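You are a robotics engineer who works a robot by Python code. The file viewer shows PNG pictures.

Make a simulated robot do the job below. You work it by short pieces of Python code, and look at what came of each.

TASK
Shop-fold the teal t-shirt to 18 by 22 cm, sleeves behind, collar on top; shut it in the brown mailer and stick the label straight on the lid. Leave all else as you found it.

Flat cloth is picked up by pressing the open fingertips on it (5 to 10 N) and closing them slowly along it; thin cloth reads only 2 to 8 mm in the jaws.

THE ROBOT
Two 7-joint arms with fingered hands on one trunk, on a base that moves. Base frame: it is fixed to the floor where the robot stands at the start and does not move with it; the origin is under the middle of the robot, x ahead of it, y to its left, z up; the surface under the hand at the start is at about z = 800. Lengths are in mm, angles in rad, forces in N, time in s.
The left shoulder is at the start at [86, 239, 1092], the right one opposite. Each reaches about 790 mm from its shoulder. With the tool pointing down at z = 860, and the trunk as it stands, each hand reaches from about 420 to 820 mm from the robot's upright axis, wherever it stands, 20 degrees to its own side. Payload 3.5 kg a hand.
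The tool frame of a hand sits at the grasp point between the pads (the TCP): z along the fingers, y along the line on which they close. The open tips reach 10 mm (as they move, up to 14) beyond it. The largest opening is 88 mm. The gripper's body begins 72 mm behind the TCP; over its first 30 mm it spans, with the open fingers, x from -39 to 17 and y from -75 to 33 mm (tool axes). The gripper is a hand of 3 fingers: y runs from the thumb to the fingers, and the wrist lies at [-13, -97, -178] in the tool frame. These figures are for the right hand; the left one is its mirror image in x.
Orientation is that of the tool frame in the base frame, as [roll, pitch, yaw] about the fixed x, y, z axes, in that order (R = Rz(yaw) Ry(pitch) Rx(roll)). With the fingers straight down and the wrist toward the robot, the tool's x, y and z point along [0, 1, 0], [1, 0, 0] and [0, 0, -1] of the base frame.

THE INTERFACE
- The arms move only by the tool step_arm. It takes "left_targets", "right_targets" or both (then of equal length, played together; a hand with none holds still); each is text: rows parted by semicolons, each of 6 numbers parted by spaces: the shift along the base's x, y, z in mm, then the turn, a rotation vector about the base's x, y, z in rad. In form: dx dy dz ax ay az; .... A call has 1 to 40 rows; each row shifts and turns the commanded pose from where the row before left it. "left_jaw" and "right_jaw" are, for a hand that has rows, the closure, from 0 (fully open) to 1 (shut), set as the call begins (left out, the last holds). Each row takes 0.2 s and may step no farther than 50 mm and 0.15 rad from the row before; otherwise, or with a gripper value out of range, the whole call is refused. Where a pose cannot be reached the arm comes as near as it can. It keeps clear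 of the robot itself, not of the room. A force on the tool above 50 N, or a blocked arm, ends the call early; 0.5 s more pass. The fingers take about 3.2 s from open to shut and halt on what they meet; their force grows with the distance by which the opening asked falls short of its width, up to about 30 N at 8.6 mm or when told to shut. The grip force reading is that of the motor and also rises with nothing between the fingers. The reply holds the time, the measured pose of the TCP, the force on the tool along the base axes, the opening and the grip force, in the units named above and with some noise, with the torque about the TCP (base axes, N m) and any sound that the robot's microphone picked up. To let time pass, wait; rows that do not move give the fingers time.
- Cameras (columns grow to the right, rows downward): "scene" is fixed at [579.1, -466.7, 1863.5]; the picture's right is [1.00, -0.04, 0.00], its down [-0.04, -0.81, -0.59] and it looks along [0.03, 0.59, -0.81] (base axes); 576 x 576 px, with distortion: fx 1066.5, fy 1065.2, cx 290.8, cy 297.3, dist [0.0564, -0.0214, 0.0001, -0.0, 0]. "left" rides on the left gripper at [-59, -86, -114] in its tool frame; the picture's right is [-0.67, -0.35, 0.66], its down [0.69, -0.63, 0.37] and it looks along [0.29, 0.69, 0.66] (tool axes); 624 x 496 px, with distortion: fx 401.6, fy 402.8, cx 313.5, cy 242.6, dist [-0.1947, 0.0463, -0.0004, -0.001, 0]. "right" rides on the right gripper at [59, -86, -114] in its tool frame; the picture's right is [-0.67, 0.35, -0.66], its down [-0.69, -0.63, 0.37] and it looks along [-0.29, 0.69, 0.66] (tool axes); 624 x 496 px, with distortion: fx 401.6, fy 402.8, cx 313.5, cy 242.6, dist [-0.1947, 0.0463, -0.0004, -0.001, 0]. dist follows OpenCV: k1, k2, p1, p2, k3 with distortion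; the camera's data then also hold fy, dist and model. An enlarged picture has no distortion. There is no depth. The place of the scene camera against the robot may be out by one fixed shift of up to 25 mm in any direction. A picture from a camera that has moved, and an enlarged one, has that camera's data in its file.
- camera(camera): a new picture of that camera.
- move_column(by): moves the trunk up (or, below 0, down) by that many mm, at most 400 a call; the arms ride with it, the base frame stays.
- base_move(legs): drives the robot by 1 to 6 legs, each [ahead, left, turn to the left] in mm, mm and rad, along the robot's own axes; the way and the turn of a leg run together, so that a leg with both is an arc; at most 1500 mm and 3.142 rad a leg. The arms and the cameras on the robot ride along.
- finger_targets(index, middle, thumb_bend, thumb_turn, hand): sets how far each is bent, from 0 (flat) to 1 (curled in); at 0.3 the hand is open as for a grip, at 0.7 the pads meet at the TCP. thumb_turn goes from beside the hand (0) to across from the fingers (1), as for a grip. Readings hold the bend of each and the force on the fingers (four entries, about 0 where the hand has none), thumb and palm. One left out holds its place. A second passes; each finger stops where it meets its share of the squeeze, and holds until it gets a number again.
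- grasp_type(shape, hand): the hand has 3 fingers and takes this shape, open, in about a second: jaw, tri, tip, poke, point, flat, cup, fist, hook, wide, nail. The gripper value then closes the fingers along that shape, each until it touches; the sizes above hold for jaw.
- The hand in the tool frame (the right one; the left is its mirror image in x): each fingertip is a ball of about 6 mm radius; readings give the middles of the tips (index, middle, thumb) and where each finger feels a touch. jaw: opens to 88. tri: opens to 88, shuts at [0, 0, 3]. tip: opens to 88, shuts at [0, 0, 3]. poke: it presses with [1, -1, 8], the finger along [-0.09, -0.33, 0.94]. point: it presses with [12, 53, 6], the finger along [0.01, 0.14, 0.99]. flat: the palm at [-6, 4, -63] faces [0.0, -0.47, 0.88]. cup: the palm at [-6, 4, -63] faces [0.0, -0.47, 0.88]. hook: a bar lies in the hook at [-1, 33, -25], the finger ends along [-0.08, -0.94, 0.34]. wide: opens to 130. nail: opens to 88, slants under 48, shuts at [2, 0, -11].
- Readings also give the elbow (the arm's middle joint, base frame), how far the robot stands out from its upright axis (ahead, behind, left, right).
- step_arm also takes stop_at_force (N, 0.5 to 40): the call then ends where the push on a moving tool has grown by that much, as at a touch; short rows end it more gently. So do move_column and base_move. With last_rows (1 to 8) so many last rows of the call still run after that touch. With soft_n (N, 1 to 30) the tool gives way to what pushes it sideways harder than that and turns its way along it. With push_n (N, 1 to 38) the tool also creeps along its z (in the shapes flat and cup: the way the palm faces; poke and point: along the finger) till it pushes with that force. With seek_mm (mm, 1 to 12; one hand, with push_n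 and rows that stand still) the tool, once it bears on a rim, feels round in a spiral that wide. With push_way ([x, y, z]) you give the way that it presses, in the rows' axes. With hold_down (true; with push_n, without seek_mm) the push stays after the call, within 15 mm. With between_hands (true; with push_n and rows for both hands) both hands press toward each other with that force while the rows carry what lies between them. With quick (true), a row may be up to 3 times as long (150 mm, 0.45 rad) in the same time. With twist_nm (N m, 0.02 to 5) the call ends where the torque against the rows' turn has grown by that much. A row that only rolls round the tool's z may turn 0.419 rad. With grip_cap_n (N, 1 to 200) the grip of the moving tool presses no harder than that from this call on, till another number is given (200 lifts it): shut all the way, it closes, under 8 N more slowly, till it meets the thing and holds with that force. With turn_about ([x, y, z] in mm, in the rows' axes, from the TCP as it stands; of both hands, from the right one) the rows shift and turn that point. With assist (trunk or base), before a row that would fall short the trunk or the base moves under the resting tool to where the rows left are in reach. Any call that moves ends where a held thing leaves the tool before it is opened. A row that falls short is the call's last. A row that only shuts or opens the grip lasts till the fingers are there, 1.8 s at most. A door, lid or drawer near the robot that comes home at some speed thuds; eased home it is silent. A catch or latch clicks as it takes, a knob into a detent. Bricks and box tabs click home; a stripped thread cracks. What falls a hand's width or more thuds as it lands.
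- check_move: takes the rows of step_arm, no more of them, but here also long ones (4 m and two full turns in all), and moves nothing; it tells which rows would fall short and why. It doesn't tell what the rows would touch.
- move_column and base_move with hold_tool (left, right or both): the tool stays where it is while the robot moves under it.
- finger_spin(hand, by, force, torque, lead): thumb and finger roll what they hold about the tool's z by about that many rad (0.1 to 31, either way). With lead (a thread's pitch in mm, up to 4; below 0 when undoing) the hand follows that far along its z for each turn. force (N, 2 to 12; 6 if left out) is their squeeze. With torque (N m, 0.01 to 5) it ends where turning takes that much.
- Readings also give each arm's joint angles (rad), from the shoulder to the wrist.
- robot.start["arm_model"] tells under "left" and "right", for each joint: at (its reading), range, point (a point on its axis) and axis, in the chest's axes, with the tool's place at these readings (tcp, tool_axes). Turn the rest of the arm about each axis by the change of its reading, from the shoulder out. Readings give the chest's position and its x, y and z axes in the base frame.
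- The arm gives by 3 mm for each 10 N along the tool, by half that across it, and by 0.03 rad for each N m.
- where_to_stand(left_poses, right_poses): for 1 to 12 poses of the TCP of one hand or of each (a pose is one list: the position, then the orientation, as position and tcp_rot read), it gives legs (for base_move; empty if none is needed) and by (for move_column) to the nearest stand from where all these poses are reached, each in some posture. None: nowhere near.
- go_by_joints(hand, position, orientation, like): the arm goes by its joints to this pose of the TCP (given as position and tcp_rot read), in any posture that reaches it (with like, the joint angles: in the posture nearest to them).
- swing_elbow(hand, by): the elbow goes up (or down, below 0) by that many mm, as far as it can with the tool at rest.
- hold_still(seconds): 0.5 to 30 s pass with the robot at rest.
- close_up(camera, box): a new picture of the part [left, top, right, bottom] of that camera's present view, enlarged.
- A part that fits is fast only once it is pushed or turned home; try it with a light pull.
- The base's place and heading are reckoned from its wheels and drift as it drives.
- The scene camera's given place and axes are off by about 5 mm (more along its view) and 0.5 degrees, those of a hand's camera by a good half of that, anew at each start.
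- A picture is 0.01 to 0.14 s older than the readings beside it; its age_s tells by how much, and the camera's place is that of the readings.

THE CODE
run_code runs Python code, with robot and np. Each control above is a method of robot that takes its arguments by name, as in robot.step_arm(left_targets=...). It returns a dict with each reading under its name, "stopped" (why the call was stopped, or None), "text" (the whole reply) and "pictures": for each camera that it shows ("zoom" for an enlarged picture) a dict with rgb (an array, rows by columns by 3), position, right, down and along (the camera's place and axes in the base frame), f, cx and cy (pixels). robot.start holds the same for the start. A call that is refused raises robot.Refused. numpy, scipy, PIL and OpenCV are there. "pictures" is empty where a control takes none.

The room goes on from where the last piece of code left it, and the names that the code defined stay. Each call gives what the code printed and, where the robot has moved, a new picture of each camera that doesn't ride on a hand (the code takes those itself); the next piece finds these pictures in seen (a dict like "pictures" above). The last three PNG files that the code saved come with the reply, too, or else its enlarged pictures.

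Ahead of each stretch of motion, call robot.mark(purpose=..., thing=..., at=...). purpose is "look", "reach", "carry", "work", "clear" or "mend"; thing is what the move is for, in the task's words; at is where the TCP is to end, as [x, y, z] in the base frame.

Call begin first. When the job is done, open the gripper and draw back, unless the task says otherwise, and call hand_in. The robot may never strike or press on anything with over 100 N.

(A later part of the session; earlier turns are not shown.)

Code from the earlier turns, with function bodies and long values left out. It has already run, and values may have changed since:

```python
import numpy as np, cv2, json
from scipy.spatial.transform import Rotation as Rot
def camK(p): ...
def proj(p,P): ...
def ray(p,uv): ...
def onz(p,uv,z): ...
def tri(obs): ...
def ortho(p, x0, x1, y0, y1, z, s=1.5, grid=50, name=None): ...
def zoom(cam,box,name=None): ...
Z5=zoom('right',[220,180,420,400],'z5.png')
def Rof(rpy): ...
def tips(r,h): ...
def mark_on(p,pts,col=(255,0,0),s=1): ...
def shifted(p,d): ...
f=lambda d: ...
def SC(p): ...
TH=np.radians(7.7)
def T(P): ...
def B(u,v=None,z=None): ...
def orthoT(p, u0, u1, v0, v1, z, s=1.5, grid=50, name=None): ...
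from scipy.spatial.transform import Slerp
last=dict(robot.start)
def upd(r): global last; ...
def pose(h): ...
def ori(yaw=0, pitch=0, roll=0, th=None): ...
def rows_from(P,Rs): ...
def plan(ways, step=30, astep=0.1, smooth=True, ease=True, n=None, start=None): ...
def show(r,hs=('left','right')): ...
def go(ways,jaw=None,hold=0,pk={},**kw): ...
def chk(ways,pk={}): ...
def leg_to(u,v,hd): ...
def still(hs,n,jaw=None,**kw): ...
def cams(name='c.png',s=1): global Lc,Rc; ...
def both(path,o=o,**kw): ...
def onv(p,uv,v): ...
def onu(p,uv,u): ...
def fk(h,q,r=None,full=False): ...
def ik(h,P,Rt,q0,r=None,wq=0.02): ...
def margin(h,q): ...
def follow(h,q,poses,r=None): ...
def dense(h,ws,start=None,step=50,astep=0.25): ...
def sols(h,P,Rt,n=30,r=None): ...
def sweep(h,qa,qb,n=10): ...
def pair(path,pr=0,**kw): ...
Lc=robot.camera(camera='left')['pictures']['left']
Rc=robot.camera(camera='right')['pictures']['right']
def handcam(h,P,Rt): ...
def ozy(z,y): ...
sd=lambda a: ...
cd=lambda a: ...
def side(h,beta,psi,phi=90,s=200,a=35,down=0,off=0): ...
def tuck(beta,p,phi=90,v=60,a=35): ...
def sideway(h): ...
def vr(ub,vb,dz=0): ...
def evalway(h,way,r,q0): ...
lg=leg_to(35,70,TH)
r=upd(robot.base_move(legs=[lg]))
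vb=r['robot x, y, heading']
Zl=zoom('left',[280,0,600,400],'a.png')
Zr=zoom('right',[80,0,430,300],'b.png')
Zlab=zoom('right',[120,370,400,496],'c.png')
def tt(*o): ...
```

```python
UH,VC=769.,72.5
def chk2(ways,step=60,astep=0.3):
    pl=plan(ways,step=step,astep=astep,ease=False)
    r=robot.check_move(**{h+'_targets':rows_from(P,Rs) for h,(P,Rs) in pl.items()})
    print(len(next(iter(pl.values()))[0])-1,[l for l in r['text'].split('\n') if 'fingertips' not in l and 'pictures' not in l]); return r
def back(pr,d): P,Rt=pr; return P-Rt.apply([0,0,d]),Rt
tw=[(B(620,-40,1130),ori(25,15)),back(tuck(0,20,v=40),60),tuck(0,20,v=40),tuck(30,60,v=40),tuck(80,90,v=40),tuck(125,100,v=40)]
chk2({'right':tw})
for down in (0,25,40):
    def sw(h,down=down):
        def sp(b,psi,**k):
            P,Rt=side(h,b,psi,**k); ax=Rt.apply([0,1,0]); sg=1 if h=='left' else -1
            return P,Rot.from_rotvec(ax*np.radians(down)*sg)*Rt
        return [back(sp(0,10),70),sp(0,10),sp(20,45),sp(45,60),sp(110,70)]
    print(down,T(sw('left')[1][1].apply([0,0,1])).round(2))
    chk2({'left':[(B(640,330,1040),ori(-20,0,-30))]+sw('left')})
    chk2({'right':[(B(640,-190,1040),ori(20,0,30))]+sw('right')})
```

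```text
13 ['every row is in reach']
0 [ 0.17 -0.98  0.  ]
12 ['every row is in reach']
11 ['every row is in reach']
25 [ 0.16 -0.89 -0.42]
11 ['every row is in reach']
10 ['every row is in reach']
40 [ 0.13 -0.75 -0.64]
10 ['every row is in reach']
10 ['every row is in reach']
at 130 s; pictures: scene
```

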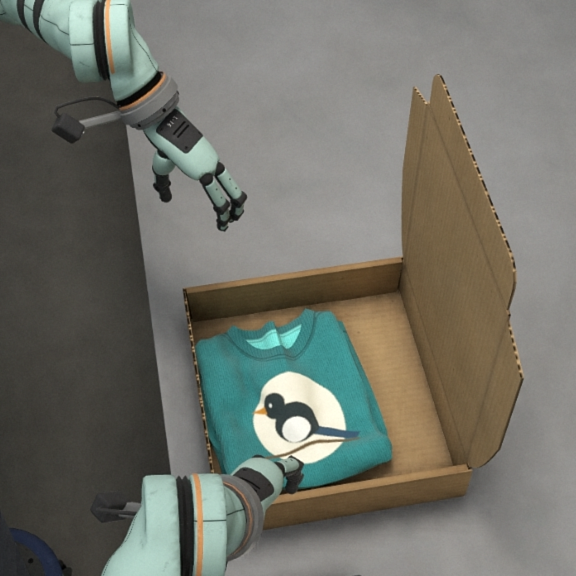

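```python
def sp(h,b,psi,down=0,**k):
    P,Rt=side(h,b,psi,**k); ax=Rt.apply([0,1,0]); sg=1 if h=='left' else -1
    return P,Rot.from_rotvec(ax*np.radians(down)*sg)*Rt
robot.mark(purpose='reach',thing='brown mailer lid',at=list(tuck(0,20)[0]))
preL=back(sp('left',0,10,down=10),70)
w={'right':[(B(590,-60,1100),ori(28,10)),(B(675,20,1195),ori(8,20)),back(tuck(0,20),55)],
   'left':[(B(600,300,1020),ori(-25,0,-25)),(B(700,325,1060),ori(-5,0,-62)),preL]}
c=chk(w,pk=dict(step=35,astep=0.12))
if 'every row' in c['text']:
    r=go(w,pk=dict(step=35,astep=0.12),jaw={'left':0.45,'right':0.45})
    cams(); zoom('scene',[330,0,576,300],'a.png')
```

```text
every row is in reach
left fingertips at the last pose, as now bent (base frame): [[744.0, 416.0, 1077.0], [744.0, 418.0, 1063.0], [672.0, 394.0, 1072.0]]
right fingertips at the last pose, as now bent (base frame): [[781.0, 171.0, 1221.0], [784.0, 158.0, 1221.0], [689.0, 154.0, 1189.0]]
t 134.1 stopped None
right uvz [ 749.3   60.2 1206.7] ypr [ 0.4 20.  -0.3] F [1.3 0.8 1.8] w 49.0 gf 0.1 ff [0.0, 0.0, 0.0, 0.0, 0.0, 0.0] elbow [ 405. -140. 1228.]
left uvz [ 756.2  309.4 1072.9] ypr [ 10.    0.  -79.7] F [ 1.5  0.9 -3.8] w 48.0 gf 0.1 ff [0.0, 0.1, 0.0, 0.0, 0.1, 0.0] elbow [ 350.  496. 1020.]
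at 134 s; pictures: scene, c.png, a.png
```

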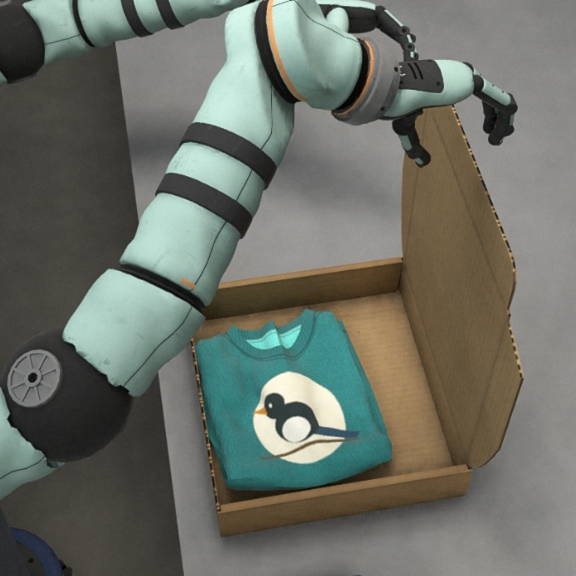

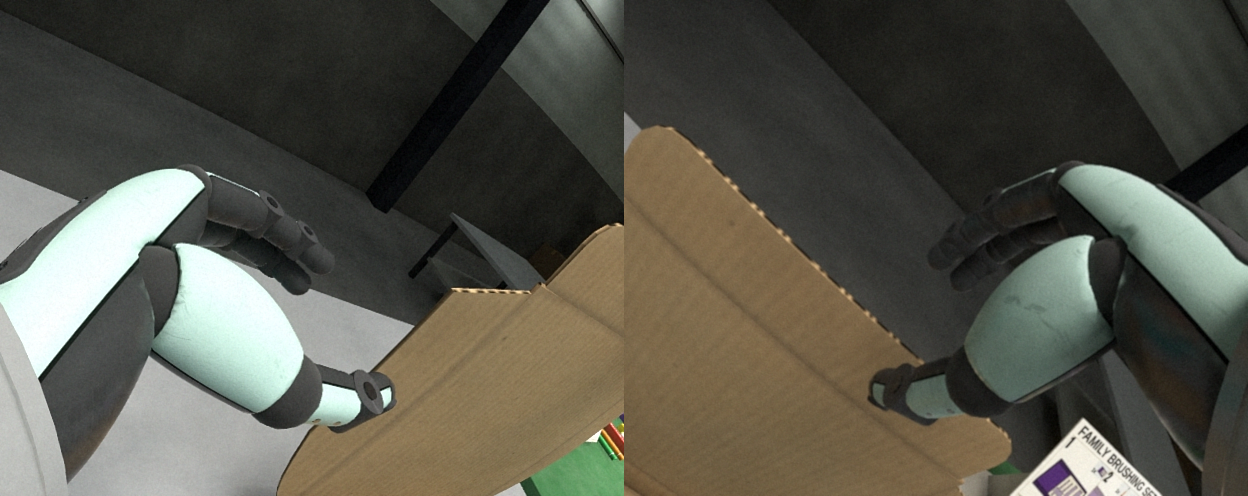

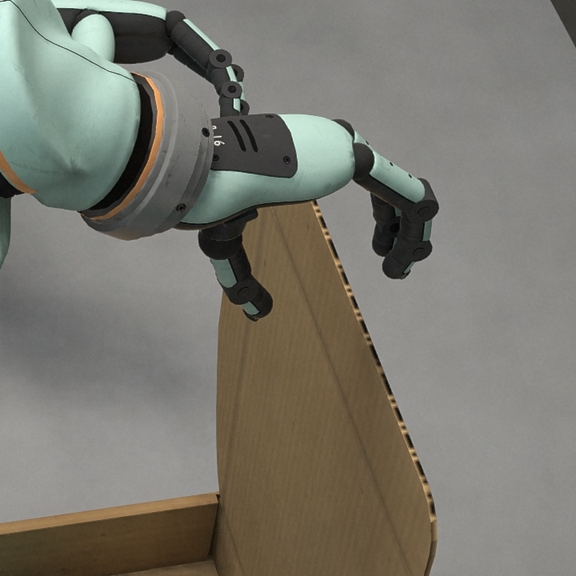

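```python
print('tuck left corner',tt((Lc,(612,226)),(Rc,(30,128))))
print('L on plane',onu(Lc,[(453,290),(530,291),(540,285),(612,226),(310,430)],UH).round(1).tolist())
print('R on plane',onu(Rc,[(48,127),(200,272),(383,432),(0,195),(200,368),(336,480)],UH).round(1).tolist())
```

```text
tuck left corner (array([ 769.6,  189.2, 1166.7]), [0.6, 0.6])
L on plane [[769.0, 252.2, 1098.5], [769.0, 205.5, 1115.8], [769.0, 202.7, 1121.2], [769.0, 191.0, 1167.1], [769.0, 253.2, 979.0]]
R on plane [[769.0, 182.3, 1173.6], [769.0, 94.9, 1174.8], [769.0, -35.7, 1174.7], [769.0, 185.9, 1124.6], [769.0, 57.5, 1128.6], [769.0, -59.6, 1121.1]]
at 134 s; pictures: none, as the robot has not moved
```

```python
ZH=861.5
def tk(b,p,**k): return back(tuck(b,p,**k),2)
r=go({'right':[tk(0,20)]},pk=dict(step=14),jaw={'right':0.7})
r=still(('right',),5,jaw=1.0,grip_cap_n=10)
print(r['right_fingertips'])
robot.mark(purpose='work',thing='brown mailer lid',at=list(tuck(125,100)[0]))
r=go({'right':[tk(5,35),tk(20,55),tk(40,70)]},pk=dict(step=6,astep=0.09),hold=2)
print(r['right_fingertips'],r['right_ft_torque'],r.get('right_mean force'))
cams(); zoom('scene',[330,30,576,330],'a.png')
```

```text
t 135.7 stopped None
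right uvz [ 768.7   59.8 1157.8] ypr [-0.1 19.9  0. ] F [0.  1.7 2.2] w 26.8 gf 0.0 ff [0.1, 0.0, 0.0, 0.0, 0.0, 0.0] elbow [ 415. -142. 1202.]
t 138.2 stopped None
right uvz [ 768.9   59.9 1157.9] ypr [-0.1 19.8  0. ] F [-0.1  1.6  2.3] w 0.0 gf 10.3 ff [5.1, 4.2, 0.0, 0.1, 9.2, 0.0] elbow [ 415. -142. 1202.]
[[5.1, 3.9, 2.7], [-9.3, 3.6, 4.8], [0.1, -6.6, 2.2]]
t 141.1 stopped None
right uvz [ 741.7   60.  1151.6] ypr [-0.3 69.9  0.7] F [2.4 3.  8.9] w 0.0 gf 9.8 ff [12.8, 6.8, 0.0, 0.0, 17.1, 0.1] elbow [ 424. -218. 1135.]
[[6.3, 10.1, 4.2], [-9.2, 5.3, 5.1], [0.2, -5.3, 1.3]] [-0.27, 0.34, -0.67] [1.73, 4.36, 9.25]
at 141 s; pictures: scene, c.png, a.png
```

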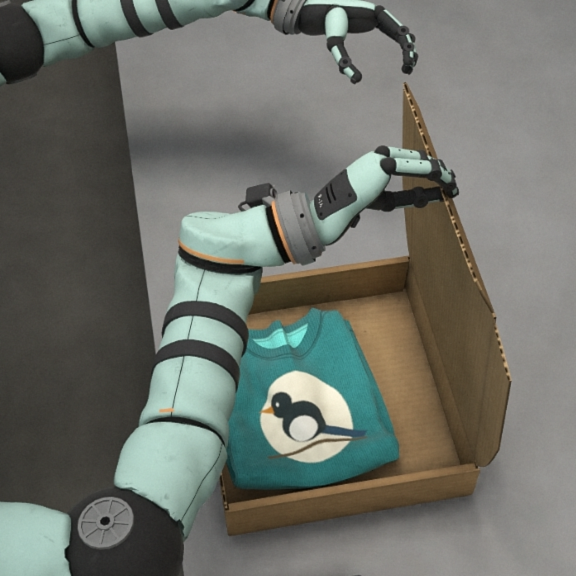

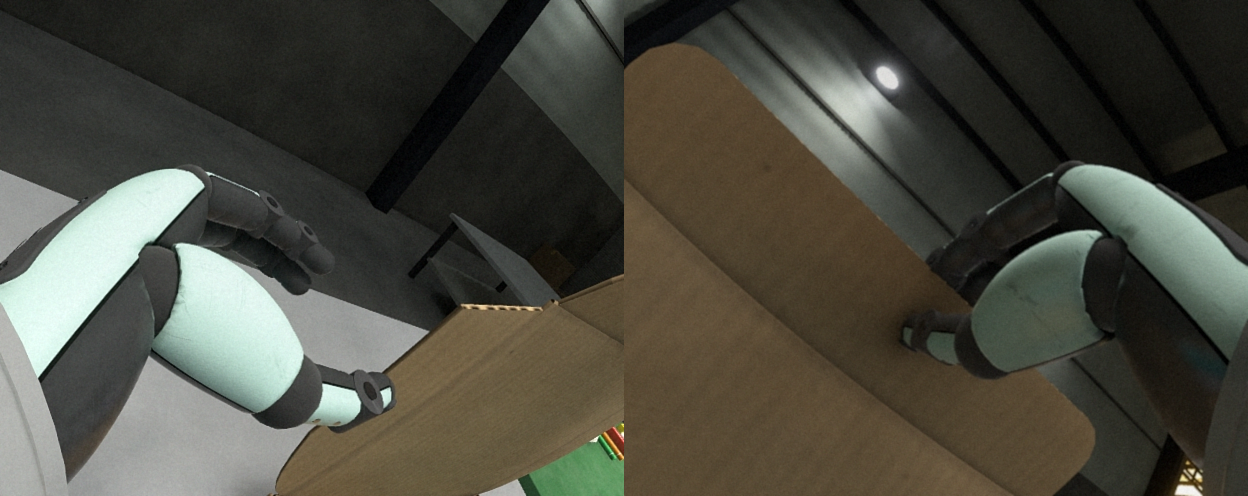

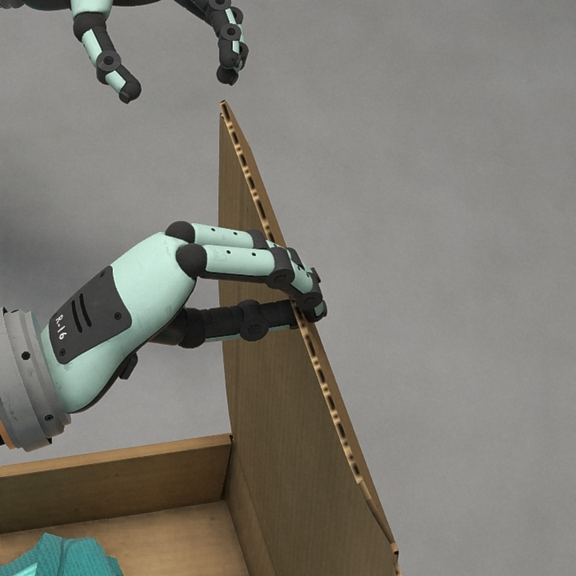

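```python
S=SC(robot.camera(camera='scene')['pictures']['scene'])
OFF=np.array([-7,-5,0.])  # scene frame -> present odometry frame
def SO(p): return shifted(SC(p),B(OFF))
def szoom(box,name=None): return SO(zoom('scene',box,name))
Zs=szoom([380,230,560,520],'a.png'); Zl=zoom('left',[420,220,624,400],'b.png')
S=shifted(S,B(OFF))
print('box',T(onz(S,[(478,465),(409,256)],860)).round(1).tolist(),T(onz(S,[(229,535)],800)).round(1))
print('L',onv(Lc,[(462,305),(555,300)],253).round(1).tolist(),onv(Lc,[(555,300),(623,275)],203).round(1).tolist())
print(T(tips(last,'right')).round(1))
```

```text
box [[778.9, -65.5, 860.0], [775.8, 216.4, 860.0]] [[514.5 -69.8 800. ]]
L [[758.5, 253.0, 1098.4], [729.6, 253.0, 1129.7]] [[756.3, 203.0, 1122.1], [740.6, 203.0, 1152.8]]
[[ 749.1   66.3 1159.7]
 [ 748.4   50.8 1154.8]
 [ 741.1   60.2 1146.2]]
at 141 s; pictures: a.png, b.png
```

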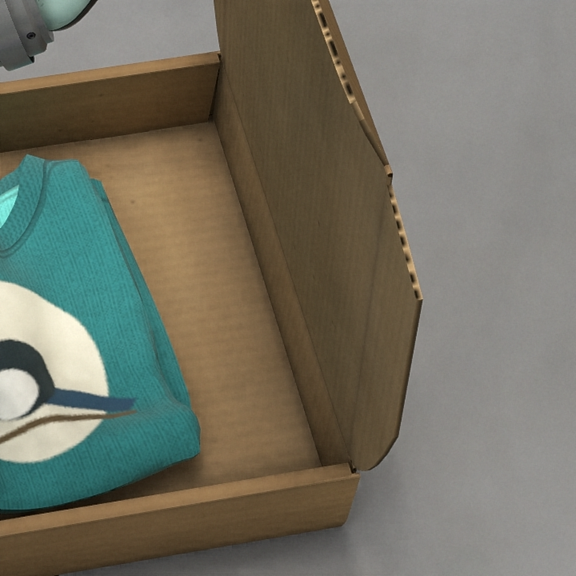

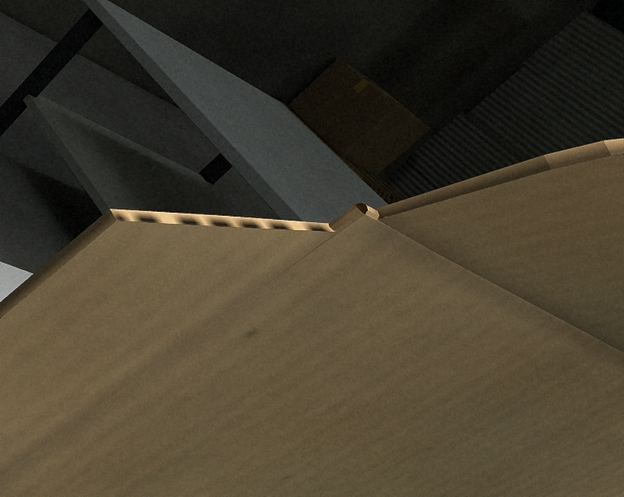

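```python
def tk2(al,p,C=(757,1122),a=32,v=60):
    Rt=ori(0,p); G=B(C[0]-a*sd(al),v,C[1]+a*cd(al)); return G-Rt.apply([0,1,3]),Rt
w={'right':[tk2(40,76),tk2(60,84),tk2(80,92)]}
c=chk(w,pk=dict(step=5,astep=0.06))
r=go(w,pk=dict(step=5,astep=0.06),hold=2)
print(T(tips(r,'right')).round(1),r['right_ft_torque'],r.get('right_mean force'))
cams(); Zs=szoom([300,30,576,330],'a.png')
```

```text
every row is in reach
right fingertips at the last pose, as now bent (base frame): [[714.0, 163.0, 1135.0], [717.0, 149.0, 1131.0], [713.0, 157.0, 1119.0]]
t 143.4 stopped None
right uvz [ 722.4   61.2 1128.1] ypr [-177.5   87.3  177.6] F [ 1.9  4.5 11.8] w 0.0 gf 10.5 ff [6.6, 9.0, 0.0, 0.1, 7.7, 0.0] elbow [ 425. -208. 1081.]
[[ 725.    65.2 1134.5]
 [ 725.8   49.4 1133.2]
 [ 725.    60.2 1123. ]] [-0.23, -0.15, -0.49] [1.15, 4.63, 12.09]
at 143 s; pictures: scene, c.png, a.png
```

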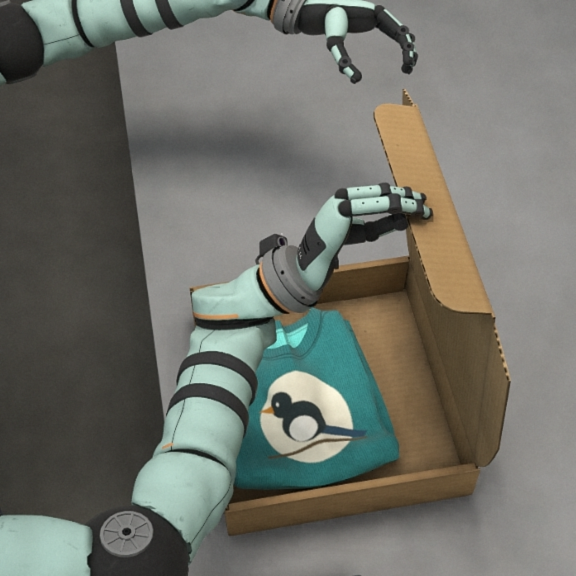

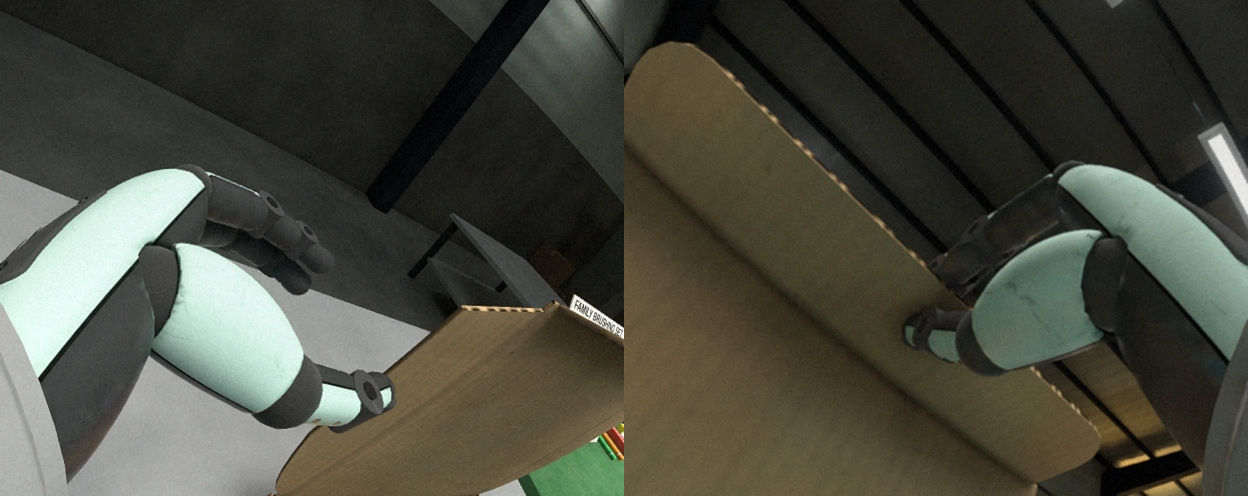

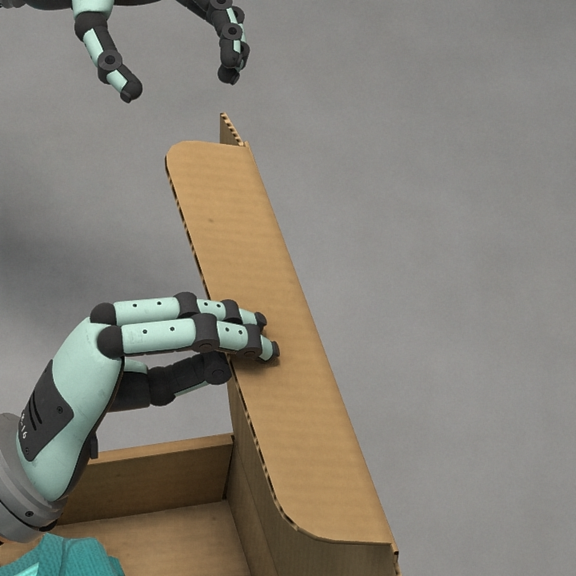

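```python
w={'right':[tk2(100,99),tk2(115,104),tk2(130,108)]}
c=chk(w,pk=dict(step=5,astep=0.06))
r=go(w,pk=dict(step=5,astep=0.06),hold=2)
print(T(tips(r,'right')).round(1),r['right_ft_torque'],r.get('right_mean force'))
cams(); Zs=szoom([300,30,576,330],'a.png')
```

```text
every row is in reach
right fingertips at the last pose, as now bent (base frame): [[719.0, 161.0, 1103.0], [722.0, 145.0, 1102.0], [722.0, 156.0, 1092.0]]
t 145.8 stopped None
right uvz [ 729.9   60.7 1099.4] ypr [ 179.    71.6 -178.9] F [-0.2  6.  13.8] w 0.0 gf 10.3 ff [5.7, 10.3, 0.0, 0.0, 7.4, 0.0] elbow [ 422. -173. 1038.]
[[ 731.6   65.1 1104.1]
 [ 731.9   48.7 1104.8]
 [ 733.7   59.5 1093.3]] [-0.36, -0.08, -0.42] [-1.18, 5.29, 13.71]
at 146 s; pictures: scene, c.png, a.png
```

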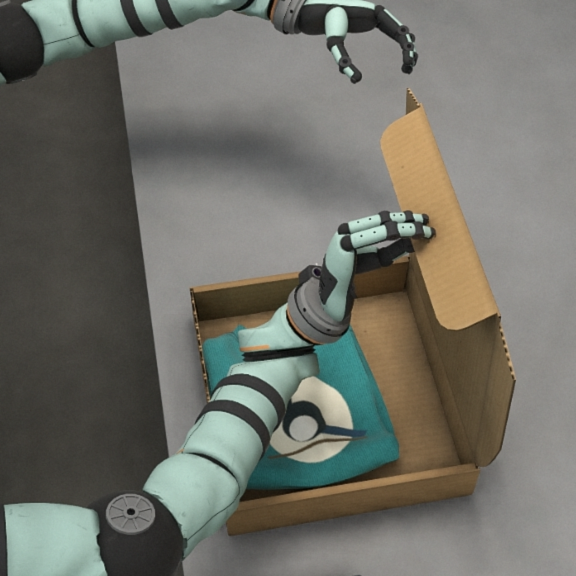

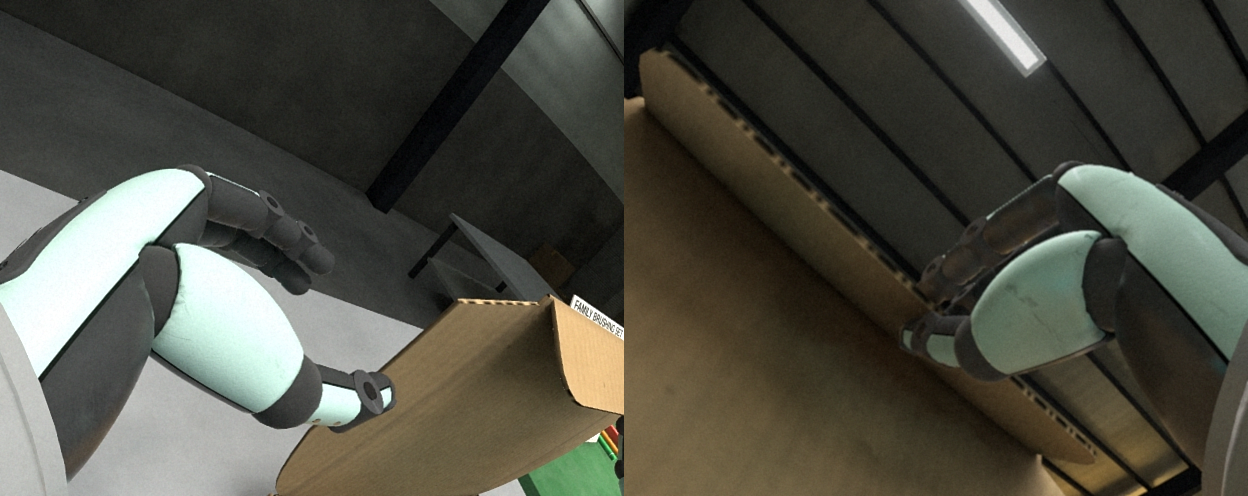

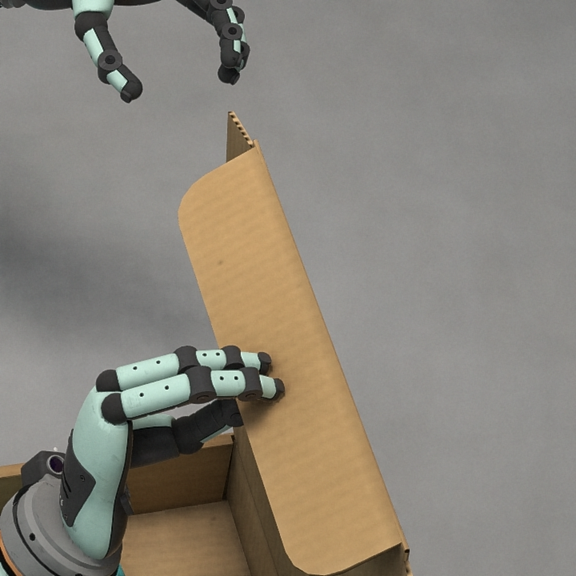

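```python
robot.mark(purpose='clear',thing='brown mailer lid',at=list(B(680,40,1110)))
r=go({'right':[(B(724,60,1104),ori(0,100))]},pk=dict(n=9,ease=False),jaw={'right':0.35})
print(T(tips(r,'right')).round(1))
Zl=zoom('left',[420,220,624,440],'b.png'); Zs=szoom([300,30,576,330],'a.png')
```

```text
t 148.9 stopped None
right uvz [ 726.6   57.8 1100. ] ypr [-178.6   80.9  178.2] F [1.8 3.8 4.3] w 57.8 gf 0.2 ff [1.7, 0.0, 0.0, 0.0, 0.1, 0.1] elbow [ 423. -195. 1049.]
[[ 724.8   63.6 1133.3]
 [ 724.3   48.5 1134.4]
 [ 734.2   58.4 1065.2]]
at 149 s; pictures: scene, b.png, a.png
```

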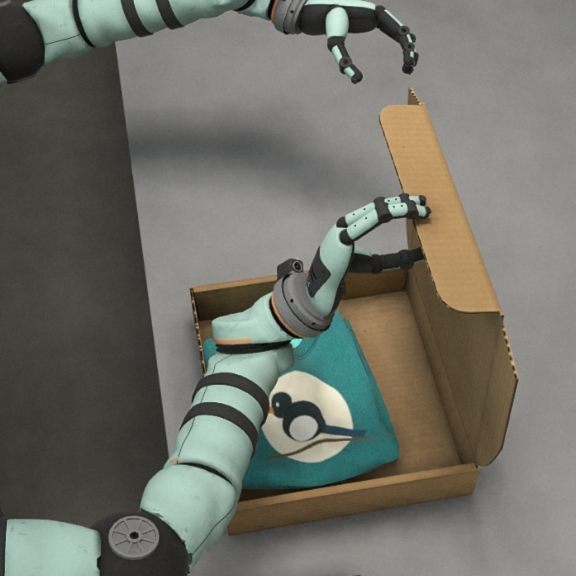

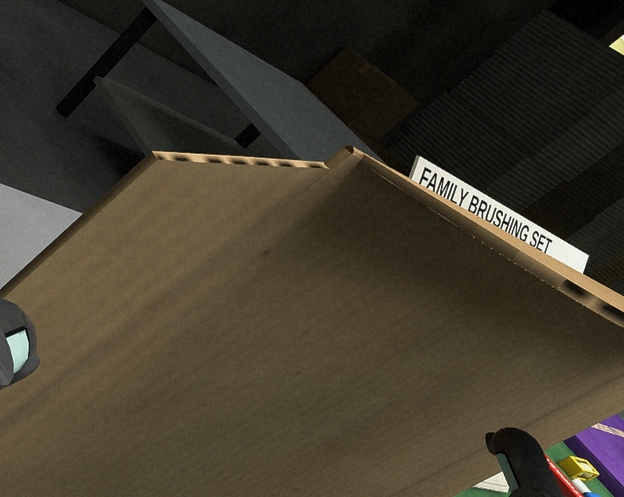

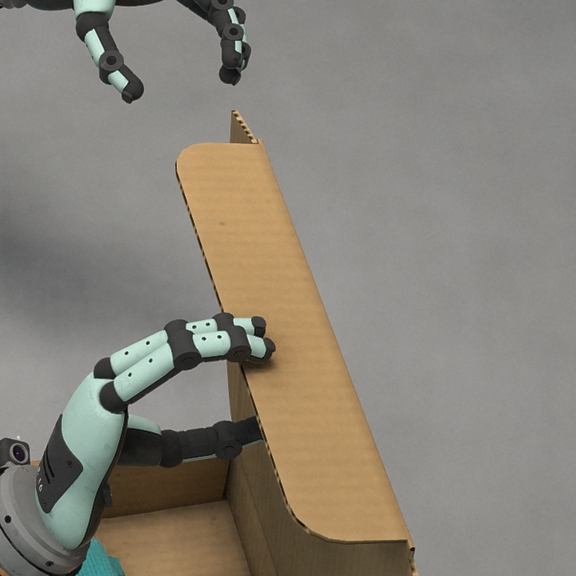

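```python
UH,VC,ZH,HW=777.,74.5,860.,131.
def hori(h,psi,down):
    sg=1 if h=='left' else -1
    Rt=ozy([sd(psi),-sg*cd(psi),0],[cd(psi),sg*sd(psi),0])
    return Rot.from_rotvec(Rt.apply([0,1,0])*np.radians(down)*sg)*Rt
def flap_pt(h,beta,phi,s,a,n=0,du=0):
    sg=1 if h=='left' else -1
    el=np.array([-cd(phi),0,sd(phi)]); en=np.array([-sd(phi),0,-cd(phi)]); eo=np.array([0,sg,0.])
    return B(np.array([UH+du,VC+sg*HW,ZH])+s*el+a*(cd(beta)*eo+sd(beta)*en)+n*(sd(beta)*eo-cd(beta)*en))
def pinch(h,beta,psi,down=25,phi=87.5,s=190,a=35,du=0):
    Rt=hori(h,psi,down); return flap_pt(h,beta,phi,s,a,0,du)-Rt.apply([0,0,2.5]),Rt
def push(h,beta,psi,down,phi,s=190,a=33,tip=None,dz=0,du=0):
    Rt=hori(h,psi,down); tip=tip if tip is not None else ([-5,6,3] if h=='left' else [5,6,3])
    return flap_pt(h,beta,phi,s,a,7,du)-Rt.apply(tip)+[0,0,dz],Rt
def seq(h): return [back(pinch(h,0,5),70),pinch(h,0,5),pinch(h,20,42),pinch(h,50,60),pinch(h,100,68),push(h,100,35,35,75),push(h,100,5,45,50),push(h,100,0,45,15)]
lead=[(B(715,55,1122),ori(0,95)),(B(655,20,1130),ori(5,80,10)),(B(650,-140,1100),hori('right',45,25))]
chk2({'right':lead+seq('right')},step=45,astep=0.2); chk2({'left':seq('left')},step=45,astep=0.2)
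for h in ('left','right'):
    P,Rt=push(h,100,0,45,15); print(h,T(P).round(0),'wrist',T(P+Rt.apply([-13 if h=='right' else 13,-97,-178])).round(0),'cam',T(P+Rt.apply([59 if h=='right' else -59,-86,-114])).round(0))
    P,Rt=pinch(h,100,68); print(h,T(P).round(0),'wrist',T(P+Rt.apply([-13 if h=='right' else 13,-97,-178])).round(0),'cam',T(P+Rt.apply([59 if h=='right' else -59,-86,-114])).round(0))
```

```text
29 ['every row is in reach']
17 ['every row is in reach']
left [579. 212. 875.] wrist [482. 347. 992.] cam [493. 251. 998.]
left [ 732.  200. 1049.] wrist [ 541.  173. 1113.] cam [ 627.  150. 1151.]
right [579. -63. 875.] wrist [ 482. -198.  992.] cam [ 493. -102.  998.]
right [ 732.  -51. 1049.] wrist [ 541.  -24. 1113.] cam [ 6.270e+02 -1.000e+00  1.151e+03]
at 149 s; pictures: scene
```

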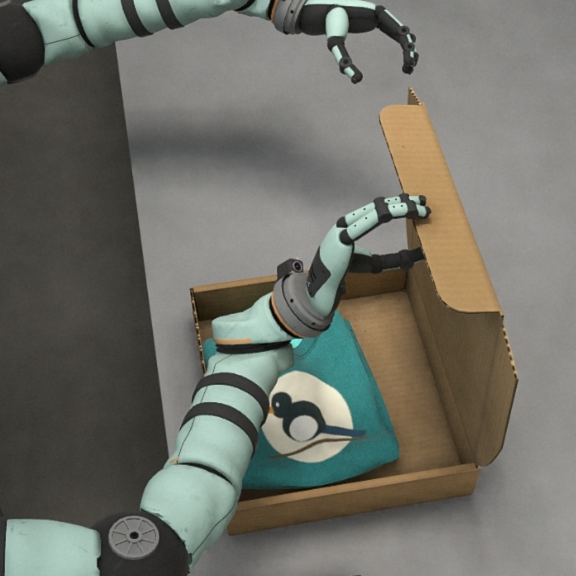

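```python
robot.mark(purpose='reach',thing='brown mailer lid',at=list(pinch('right',0,5)[0]))
pl_=pose('left'); preL=back(pinch('left',0,5),65)
mid=lambda t:(pl_[0]+(preL[0]-pl_[0])*t,Slerp([0,1],Rot.concatenate([pl_[1],preL[1]]))(t))
w={'right':lead+[back(pinch('right',0,5),65)],'left':[mid(.1),mid(.3),mid(.7),preL]}
c=chk(w,pk=dict(step=25,astep=0.12))
if 'every row' in c['text']:
    r=go(w,pk=dict(step=25,astep=0.12),jaw={'left':0.45,'right':0.45})
    cams(); Zs=szoom([330,30,576,330],'a.png')
```

```text
every row is in reach
left fingertips at the last pose, as now bent (base frame): [[746.0, 403.0, 1081.0], [746.0, 409.0, 1068.0], [686.0, 392.0, 1077.0]]
right fingertips at the last pose, as now bent (base frame): [[810.0, -41.0, 1081.0], [813.0, -48.0, 1069.0], [742.0, -48.0, 1078.0]]
t 155.2 stopped None
right uvz [ 764.1 -152.3 1078.4] ypr [-5.1 -0.2 64.8] F [-2.7  3.4  2.1] w 47.2 gf 0.2 ff [0.1, 0.1, 0.0, 0.0, 0.0, 0.0] elbow [ 370. -344. 1082.]
left uvz [ 763.1  300.7 1077.8] ypr [  5.1  -0.  -65.1] F [ 1.2 -3.4 -1. ] w 48.0 gf 0.1 ff [0.0, 0.0, 0.0, 0.0, 0.0, 0.0] elbow [ 373.  480. 1060.]
at 155 s; pictures: scene, c.png, a.png
```

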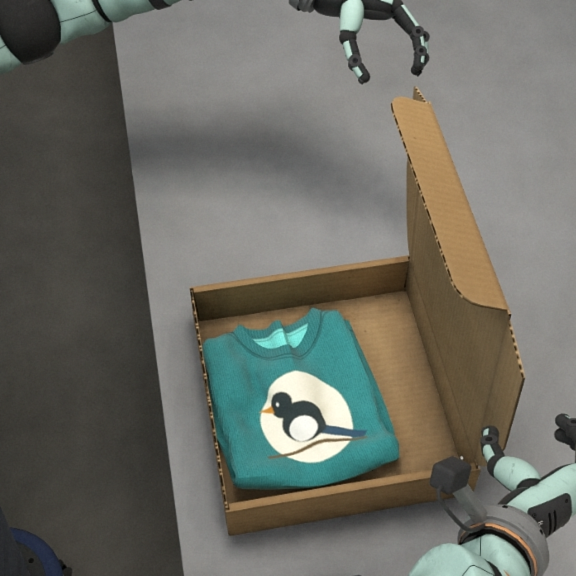

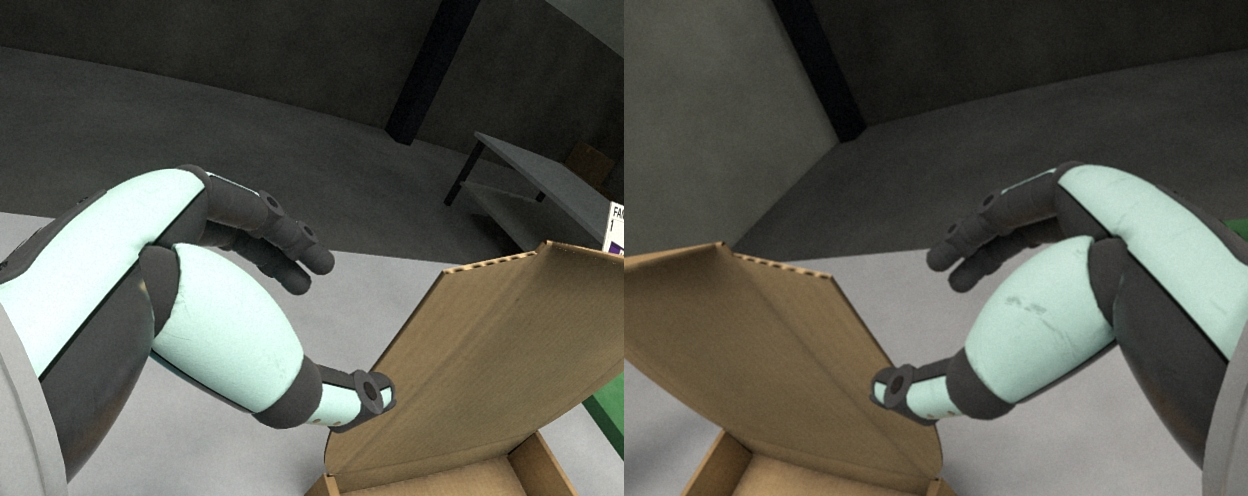

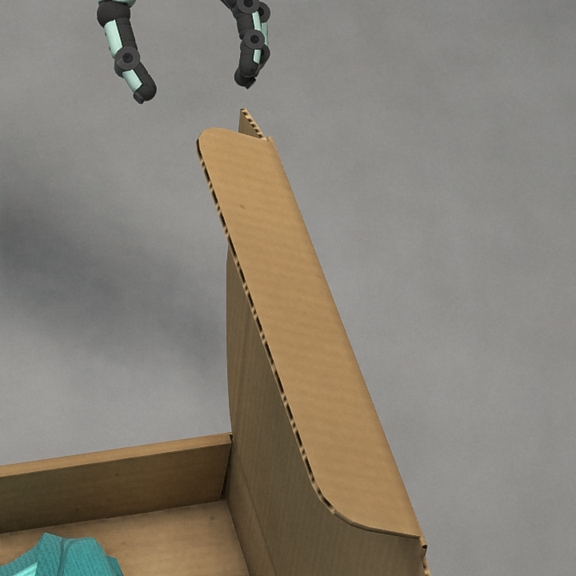

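```python
Zl=zoom('left',[290,210,624,496],'a.png'); Zr=zoom('right',[0,210,340,496],'b.png'); Zs=szoom([160,60,560,560],'c.png')
```

```text
at 155 s; pictures: a.png, b.png, c.png
```

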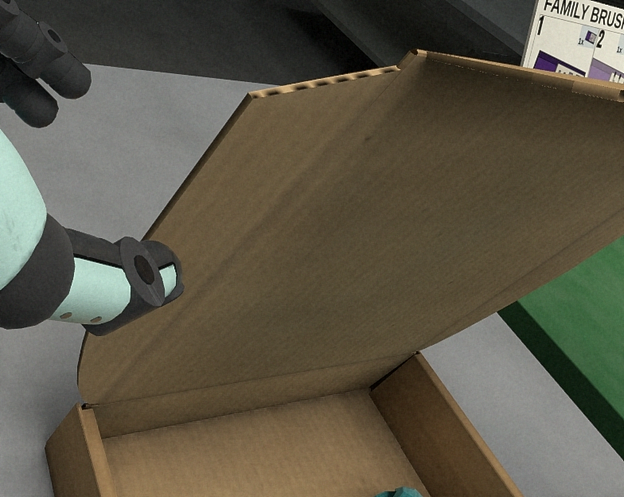

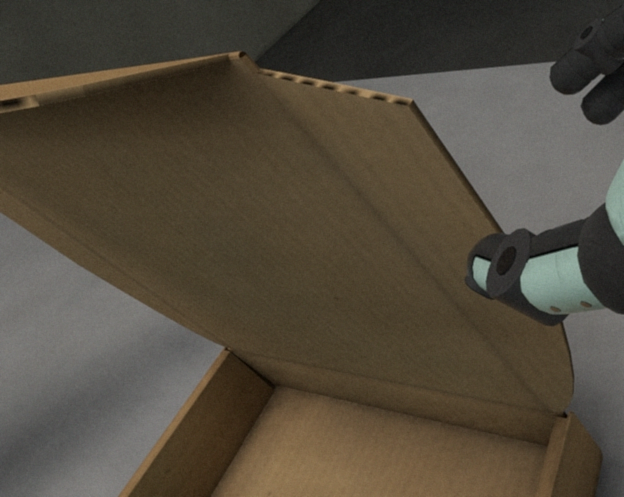

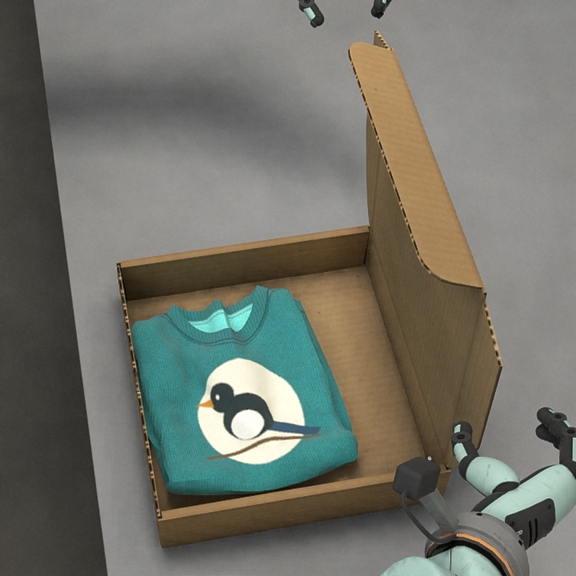

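```python
print('hinge L',tt((Zl,(86,405)),(Zr,(227,348))),'hinge R',tt((Zl,(417,353)),(Zr,(563,414))))
print('floor L',tt((Zl,(103,437)),(Zr,(273,386))),'floor R',tt((Zl,(371,389)),(Zr,(548,443))))
print('flap corner L',tt((Zl,(249,94)),(Zs,(376,31))),'R',tt((Zr,(412,101)),(Zs,(501,364))))
print('lid corner L',tt((Zl,(415,51)),(Zs,(393,49))),'R',tt((Zr,(243,53)),(Zs,(484,288))))
print('860 L',T(onz(Zl,[(77,405),(92,408),(86,405),(99,495),(81,470),(415,356),(421,352)],860)).round(1).tolist())
print('860 R',T(onz(Zr,[(570,417),(556,417),(563,414),(225,347),(231,352)],860)).round(1).tolist())
print('scene box',T(onz(Zs,[(117,264),(159,520),(368,226)],860)).round(1).tolist())
print('crease L',onu(Zl,[(398,68),(250,222),(110,380)],775).round(1).tolist(),'R',onu(Zr,[(258,70),(400,240),(540,400)],777).round(1).tolist())
```

```text
hinge L (array([779.3, 206.7, 859. ]), [0.2, 0.2]) hinge R (array([775.5, -74. , 860.2]), [0.9, 0.9])
floor L (array([772.4, 182.6, 822. ]), [0.5, 0.5]) floor R (array([770.2, -51.6, 822.3]), [1.9, 1.9])
flap corner L (array([ 769.7,  252. , 1098.3]), [1.0, 1.0]) R (array([ 778.1, -101.8, 1087.7]), [3.3, 3.3])
lid corner L (array([ 769.4,  202.7, 1121.9]), [0.3, 0.3]) R (array([ 777.2,  -49.2, 1113.3]), [3.2, 3.2])
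860 L [[779.5, 212.6, 860.0], [776.8, 204.1, 860.0], [778.8, 207.2, 860.0], [737.9, 213.7, 860.0], [749.7, 219.9, 860.0], [772.9, -69.6, 860.0], [774.8, -78.7, 860.0]]
860 R [[775.6, -78.1, 860.0], [774.4, -70.1, 860.0], [776.4, -73.7, 860.0], [779.6, 208.2, 860.0], [777.0, 198.7, 860.0]]
scene box [[513.0, 213.7, 860.0], [514.8, -70.7, 860.0], [774.4, 216.2, 860.0]]
crease L [[775.0, 194.8, 1111.7], [775.0, 203.8, 1030.8], [775.0, 210.3, 899.2]] R [[777.0, -56.2, 1107.9], [777.0, -57.6, 1016.3], [777.0, -64.4, 872.4]]
at 155 s; pictures: none, as the robot has not moved
```

```python
UH,VC,ZH,HW=777.,72.,860.,131.
def two(f,*a,**k): return {h:[f(h,*x,**k) for x in a] for h in ('left','right')}
r=go(two(pinch,(0,5),phi=88.5),pk=dict(step=14),jaw={'left':0.7,'right':0.7})
r=still(('left','right'),5,jaw=1.0,grip_cap_n=10)
print(T(tips(r,'left')).round(1),T(tips(r,'right')).round(1))
robot.mark(purpose='work',thing='brown mailer lid',at=list(pinch('right',100,68)[0]))
r=go(two(pinch,(4,20),(14,36),(28,48),(45,58),phi=88.5,a=34),pk=dict(step=5,astep=0.08),hold=1)
print(T(tips(r,'left')).round(1),T(tips(r,'right')).round(1))
cams(); Zs=szoom([300,30,576,500],'a.png')
```

```text
t 156.8 stopped None
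left uvz [ 771.9  240.6 1050.7] ypr [  5.2   0.  -65.2] F [ 1.  -0.1 -0.5] w 25.4 gf 0.1 ff [0.1, 0.0, 0.0, 0.0, 0.0, 0.0] elbow [ 384.  459. 1045.]
right uvz [ 771.9  -96.3 1051. ] ypr [-5.   0.1 65.1] F [-1.   3.   1.1] w 26.4 gf 0.1 ff [0.0, 0.0, 0.0, 0.0, 0.0, 0.0] elbow [ 381. -324. 1067.]
t 158.8 stopped None
left uvz [ 772.1  240.4 1050.7] ypr [  5.1  -0.  -65.1] F [ 1.6 -1.4 -1.9] w 2.0 gf 9.8 ff [5.7, 2.0, 0.0, 0.0, 7.7, 0.1] elbow [ 384.  459. 1045.]
right uvz [ 771.9  -95.9 1051.3] ypr [-5.   0.1 65.1] F [-0.2  4.2  1.1] w 0.0 gf 9.1 ff [6.1, 2.5, 0.0, 0.1, 8.2, 0.0] elbow [ 381. -324. 1067.]
[[ 776.8  236.3 1053.9]
 [ 778.2  242.7 1041.5]
 [ 765.3  238.3 1050.2]] [[ 775.8  -90.3 1055. ]
 [ 776.6  -97.4 1042. ]
 [ 764.5  -93.8 1050.7]]
t 162.5 stopped None
left uvz [ 745.2  231.6 1051. ] ypr [ 58.3   0.2 -65.4] F [ 2.2  8.2 -1.3] w 3.2 gf 9.7 ff [7.6, 5.2, 0.0, 0.1, 8.9, 0.0] elbow [ 381.  441. 1001.]
right uvz [ 745.6  -87.4 1051. ] ypr [-58.1   0.2  65.2] F [ 4.2 -5.6  1.8] w 0.0 gf 10.3 ff [8.5, 5.2, 0.0, 0.0, 8.2, 0.1] elbow [ 381. -314. 1037.]
[[ 751.5  234.1 1053.3]
 [ 748.6  238.6 1043.3]
 [ 742.7  226.3 1049.7]] [[ 752.3  -87.8 1052.7]
 [ 749.6  -93.4 1041.5]
 [ 744.6  -82.7 1050.7]]
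at 162 s; pictures: scene, c.png, a.png
```

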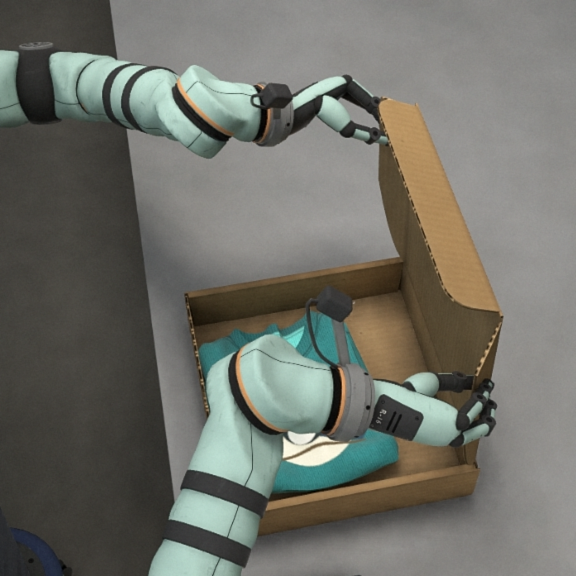

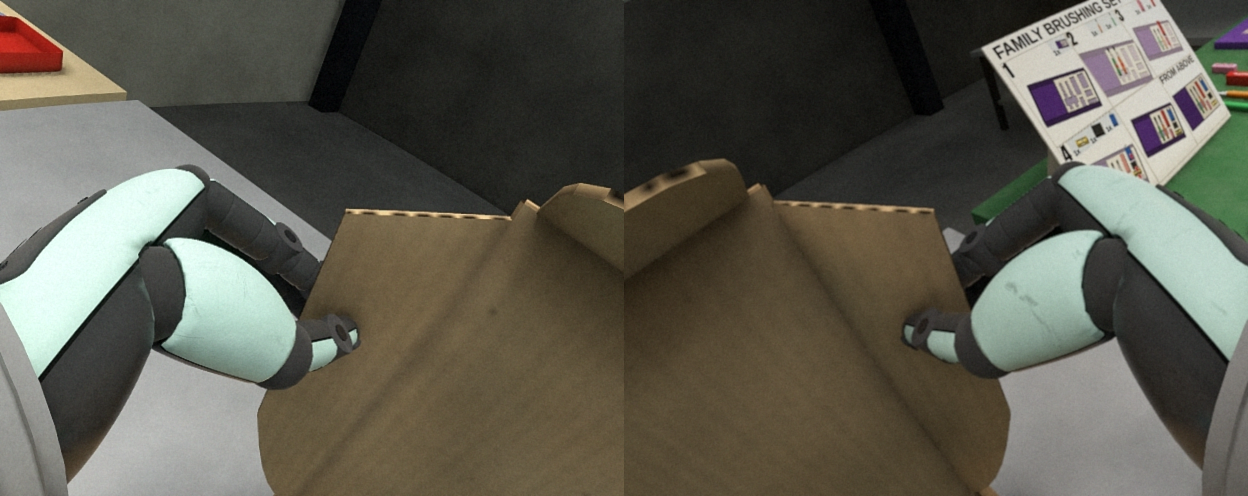

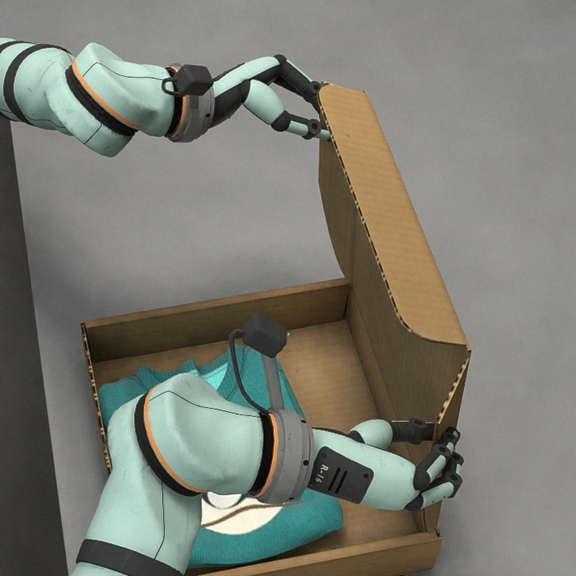

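```python
r=go(two(pinch,(62,64),(82,68),(102,70),phi=88.5,a=34),pk=dict(step=5,astep=0.08),hold=1)
print(T(tips(r,'left')).round(1),T(tips(r,'right')).round(1))
cams(); Zs=szoom([160,60,560,560],'a.png')
```

```text
t 165.0 stopped None
left uvz [ 736.7  198.2 1050.8] ypr [ 70.7  -0.  -65. ] F [ 0.7 13.  -0.5] w 2.2 gf 10.1 ff [14.6, 4.4, 0.1, 0.0, 7.9, 0.0] elbow [386. 328. 944.]
right uvz [ 735.8  -53.6 1051.1] ypr [-70.7  -0.   65.3] F [ 1.2 -9.8  3.8] w 0.0 gf 10.1 ff [15.6, 3.7, 0.0, 0.0, 7.4, 0.1] elbow [ 393. -213.  967.]
[[ 744.7  203.8 1054. ]
 [ 736.   204.4 1041. ]
 [ 737.3  190.6 1052.4]] [[ 744.4  -58.4 1053.8]
 [ 735.8  -58.3 1040.1]
 [ 736.4  -46.7 1052.1]]
at 165 s; pictures: scene, c.png, a.png
```

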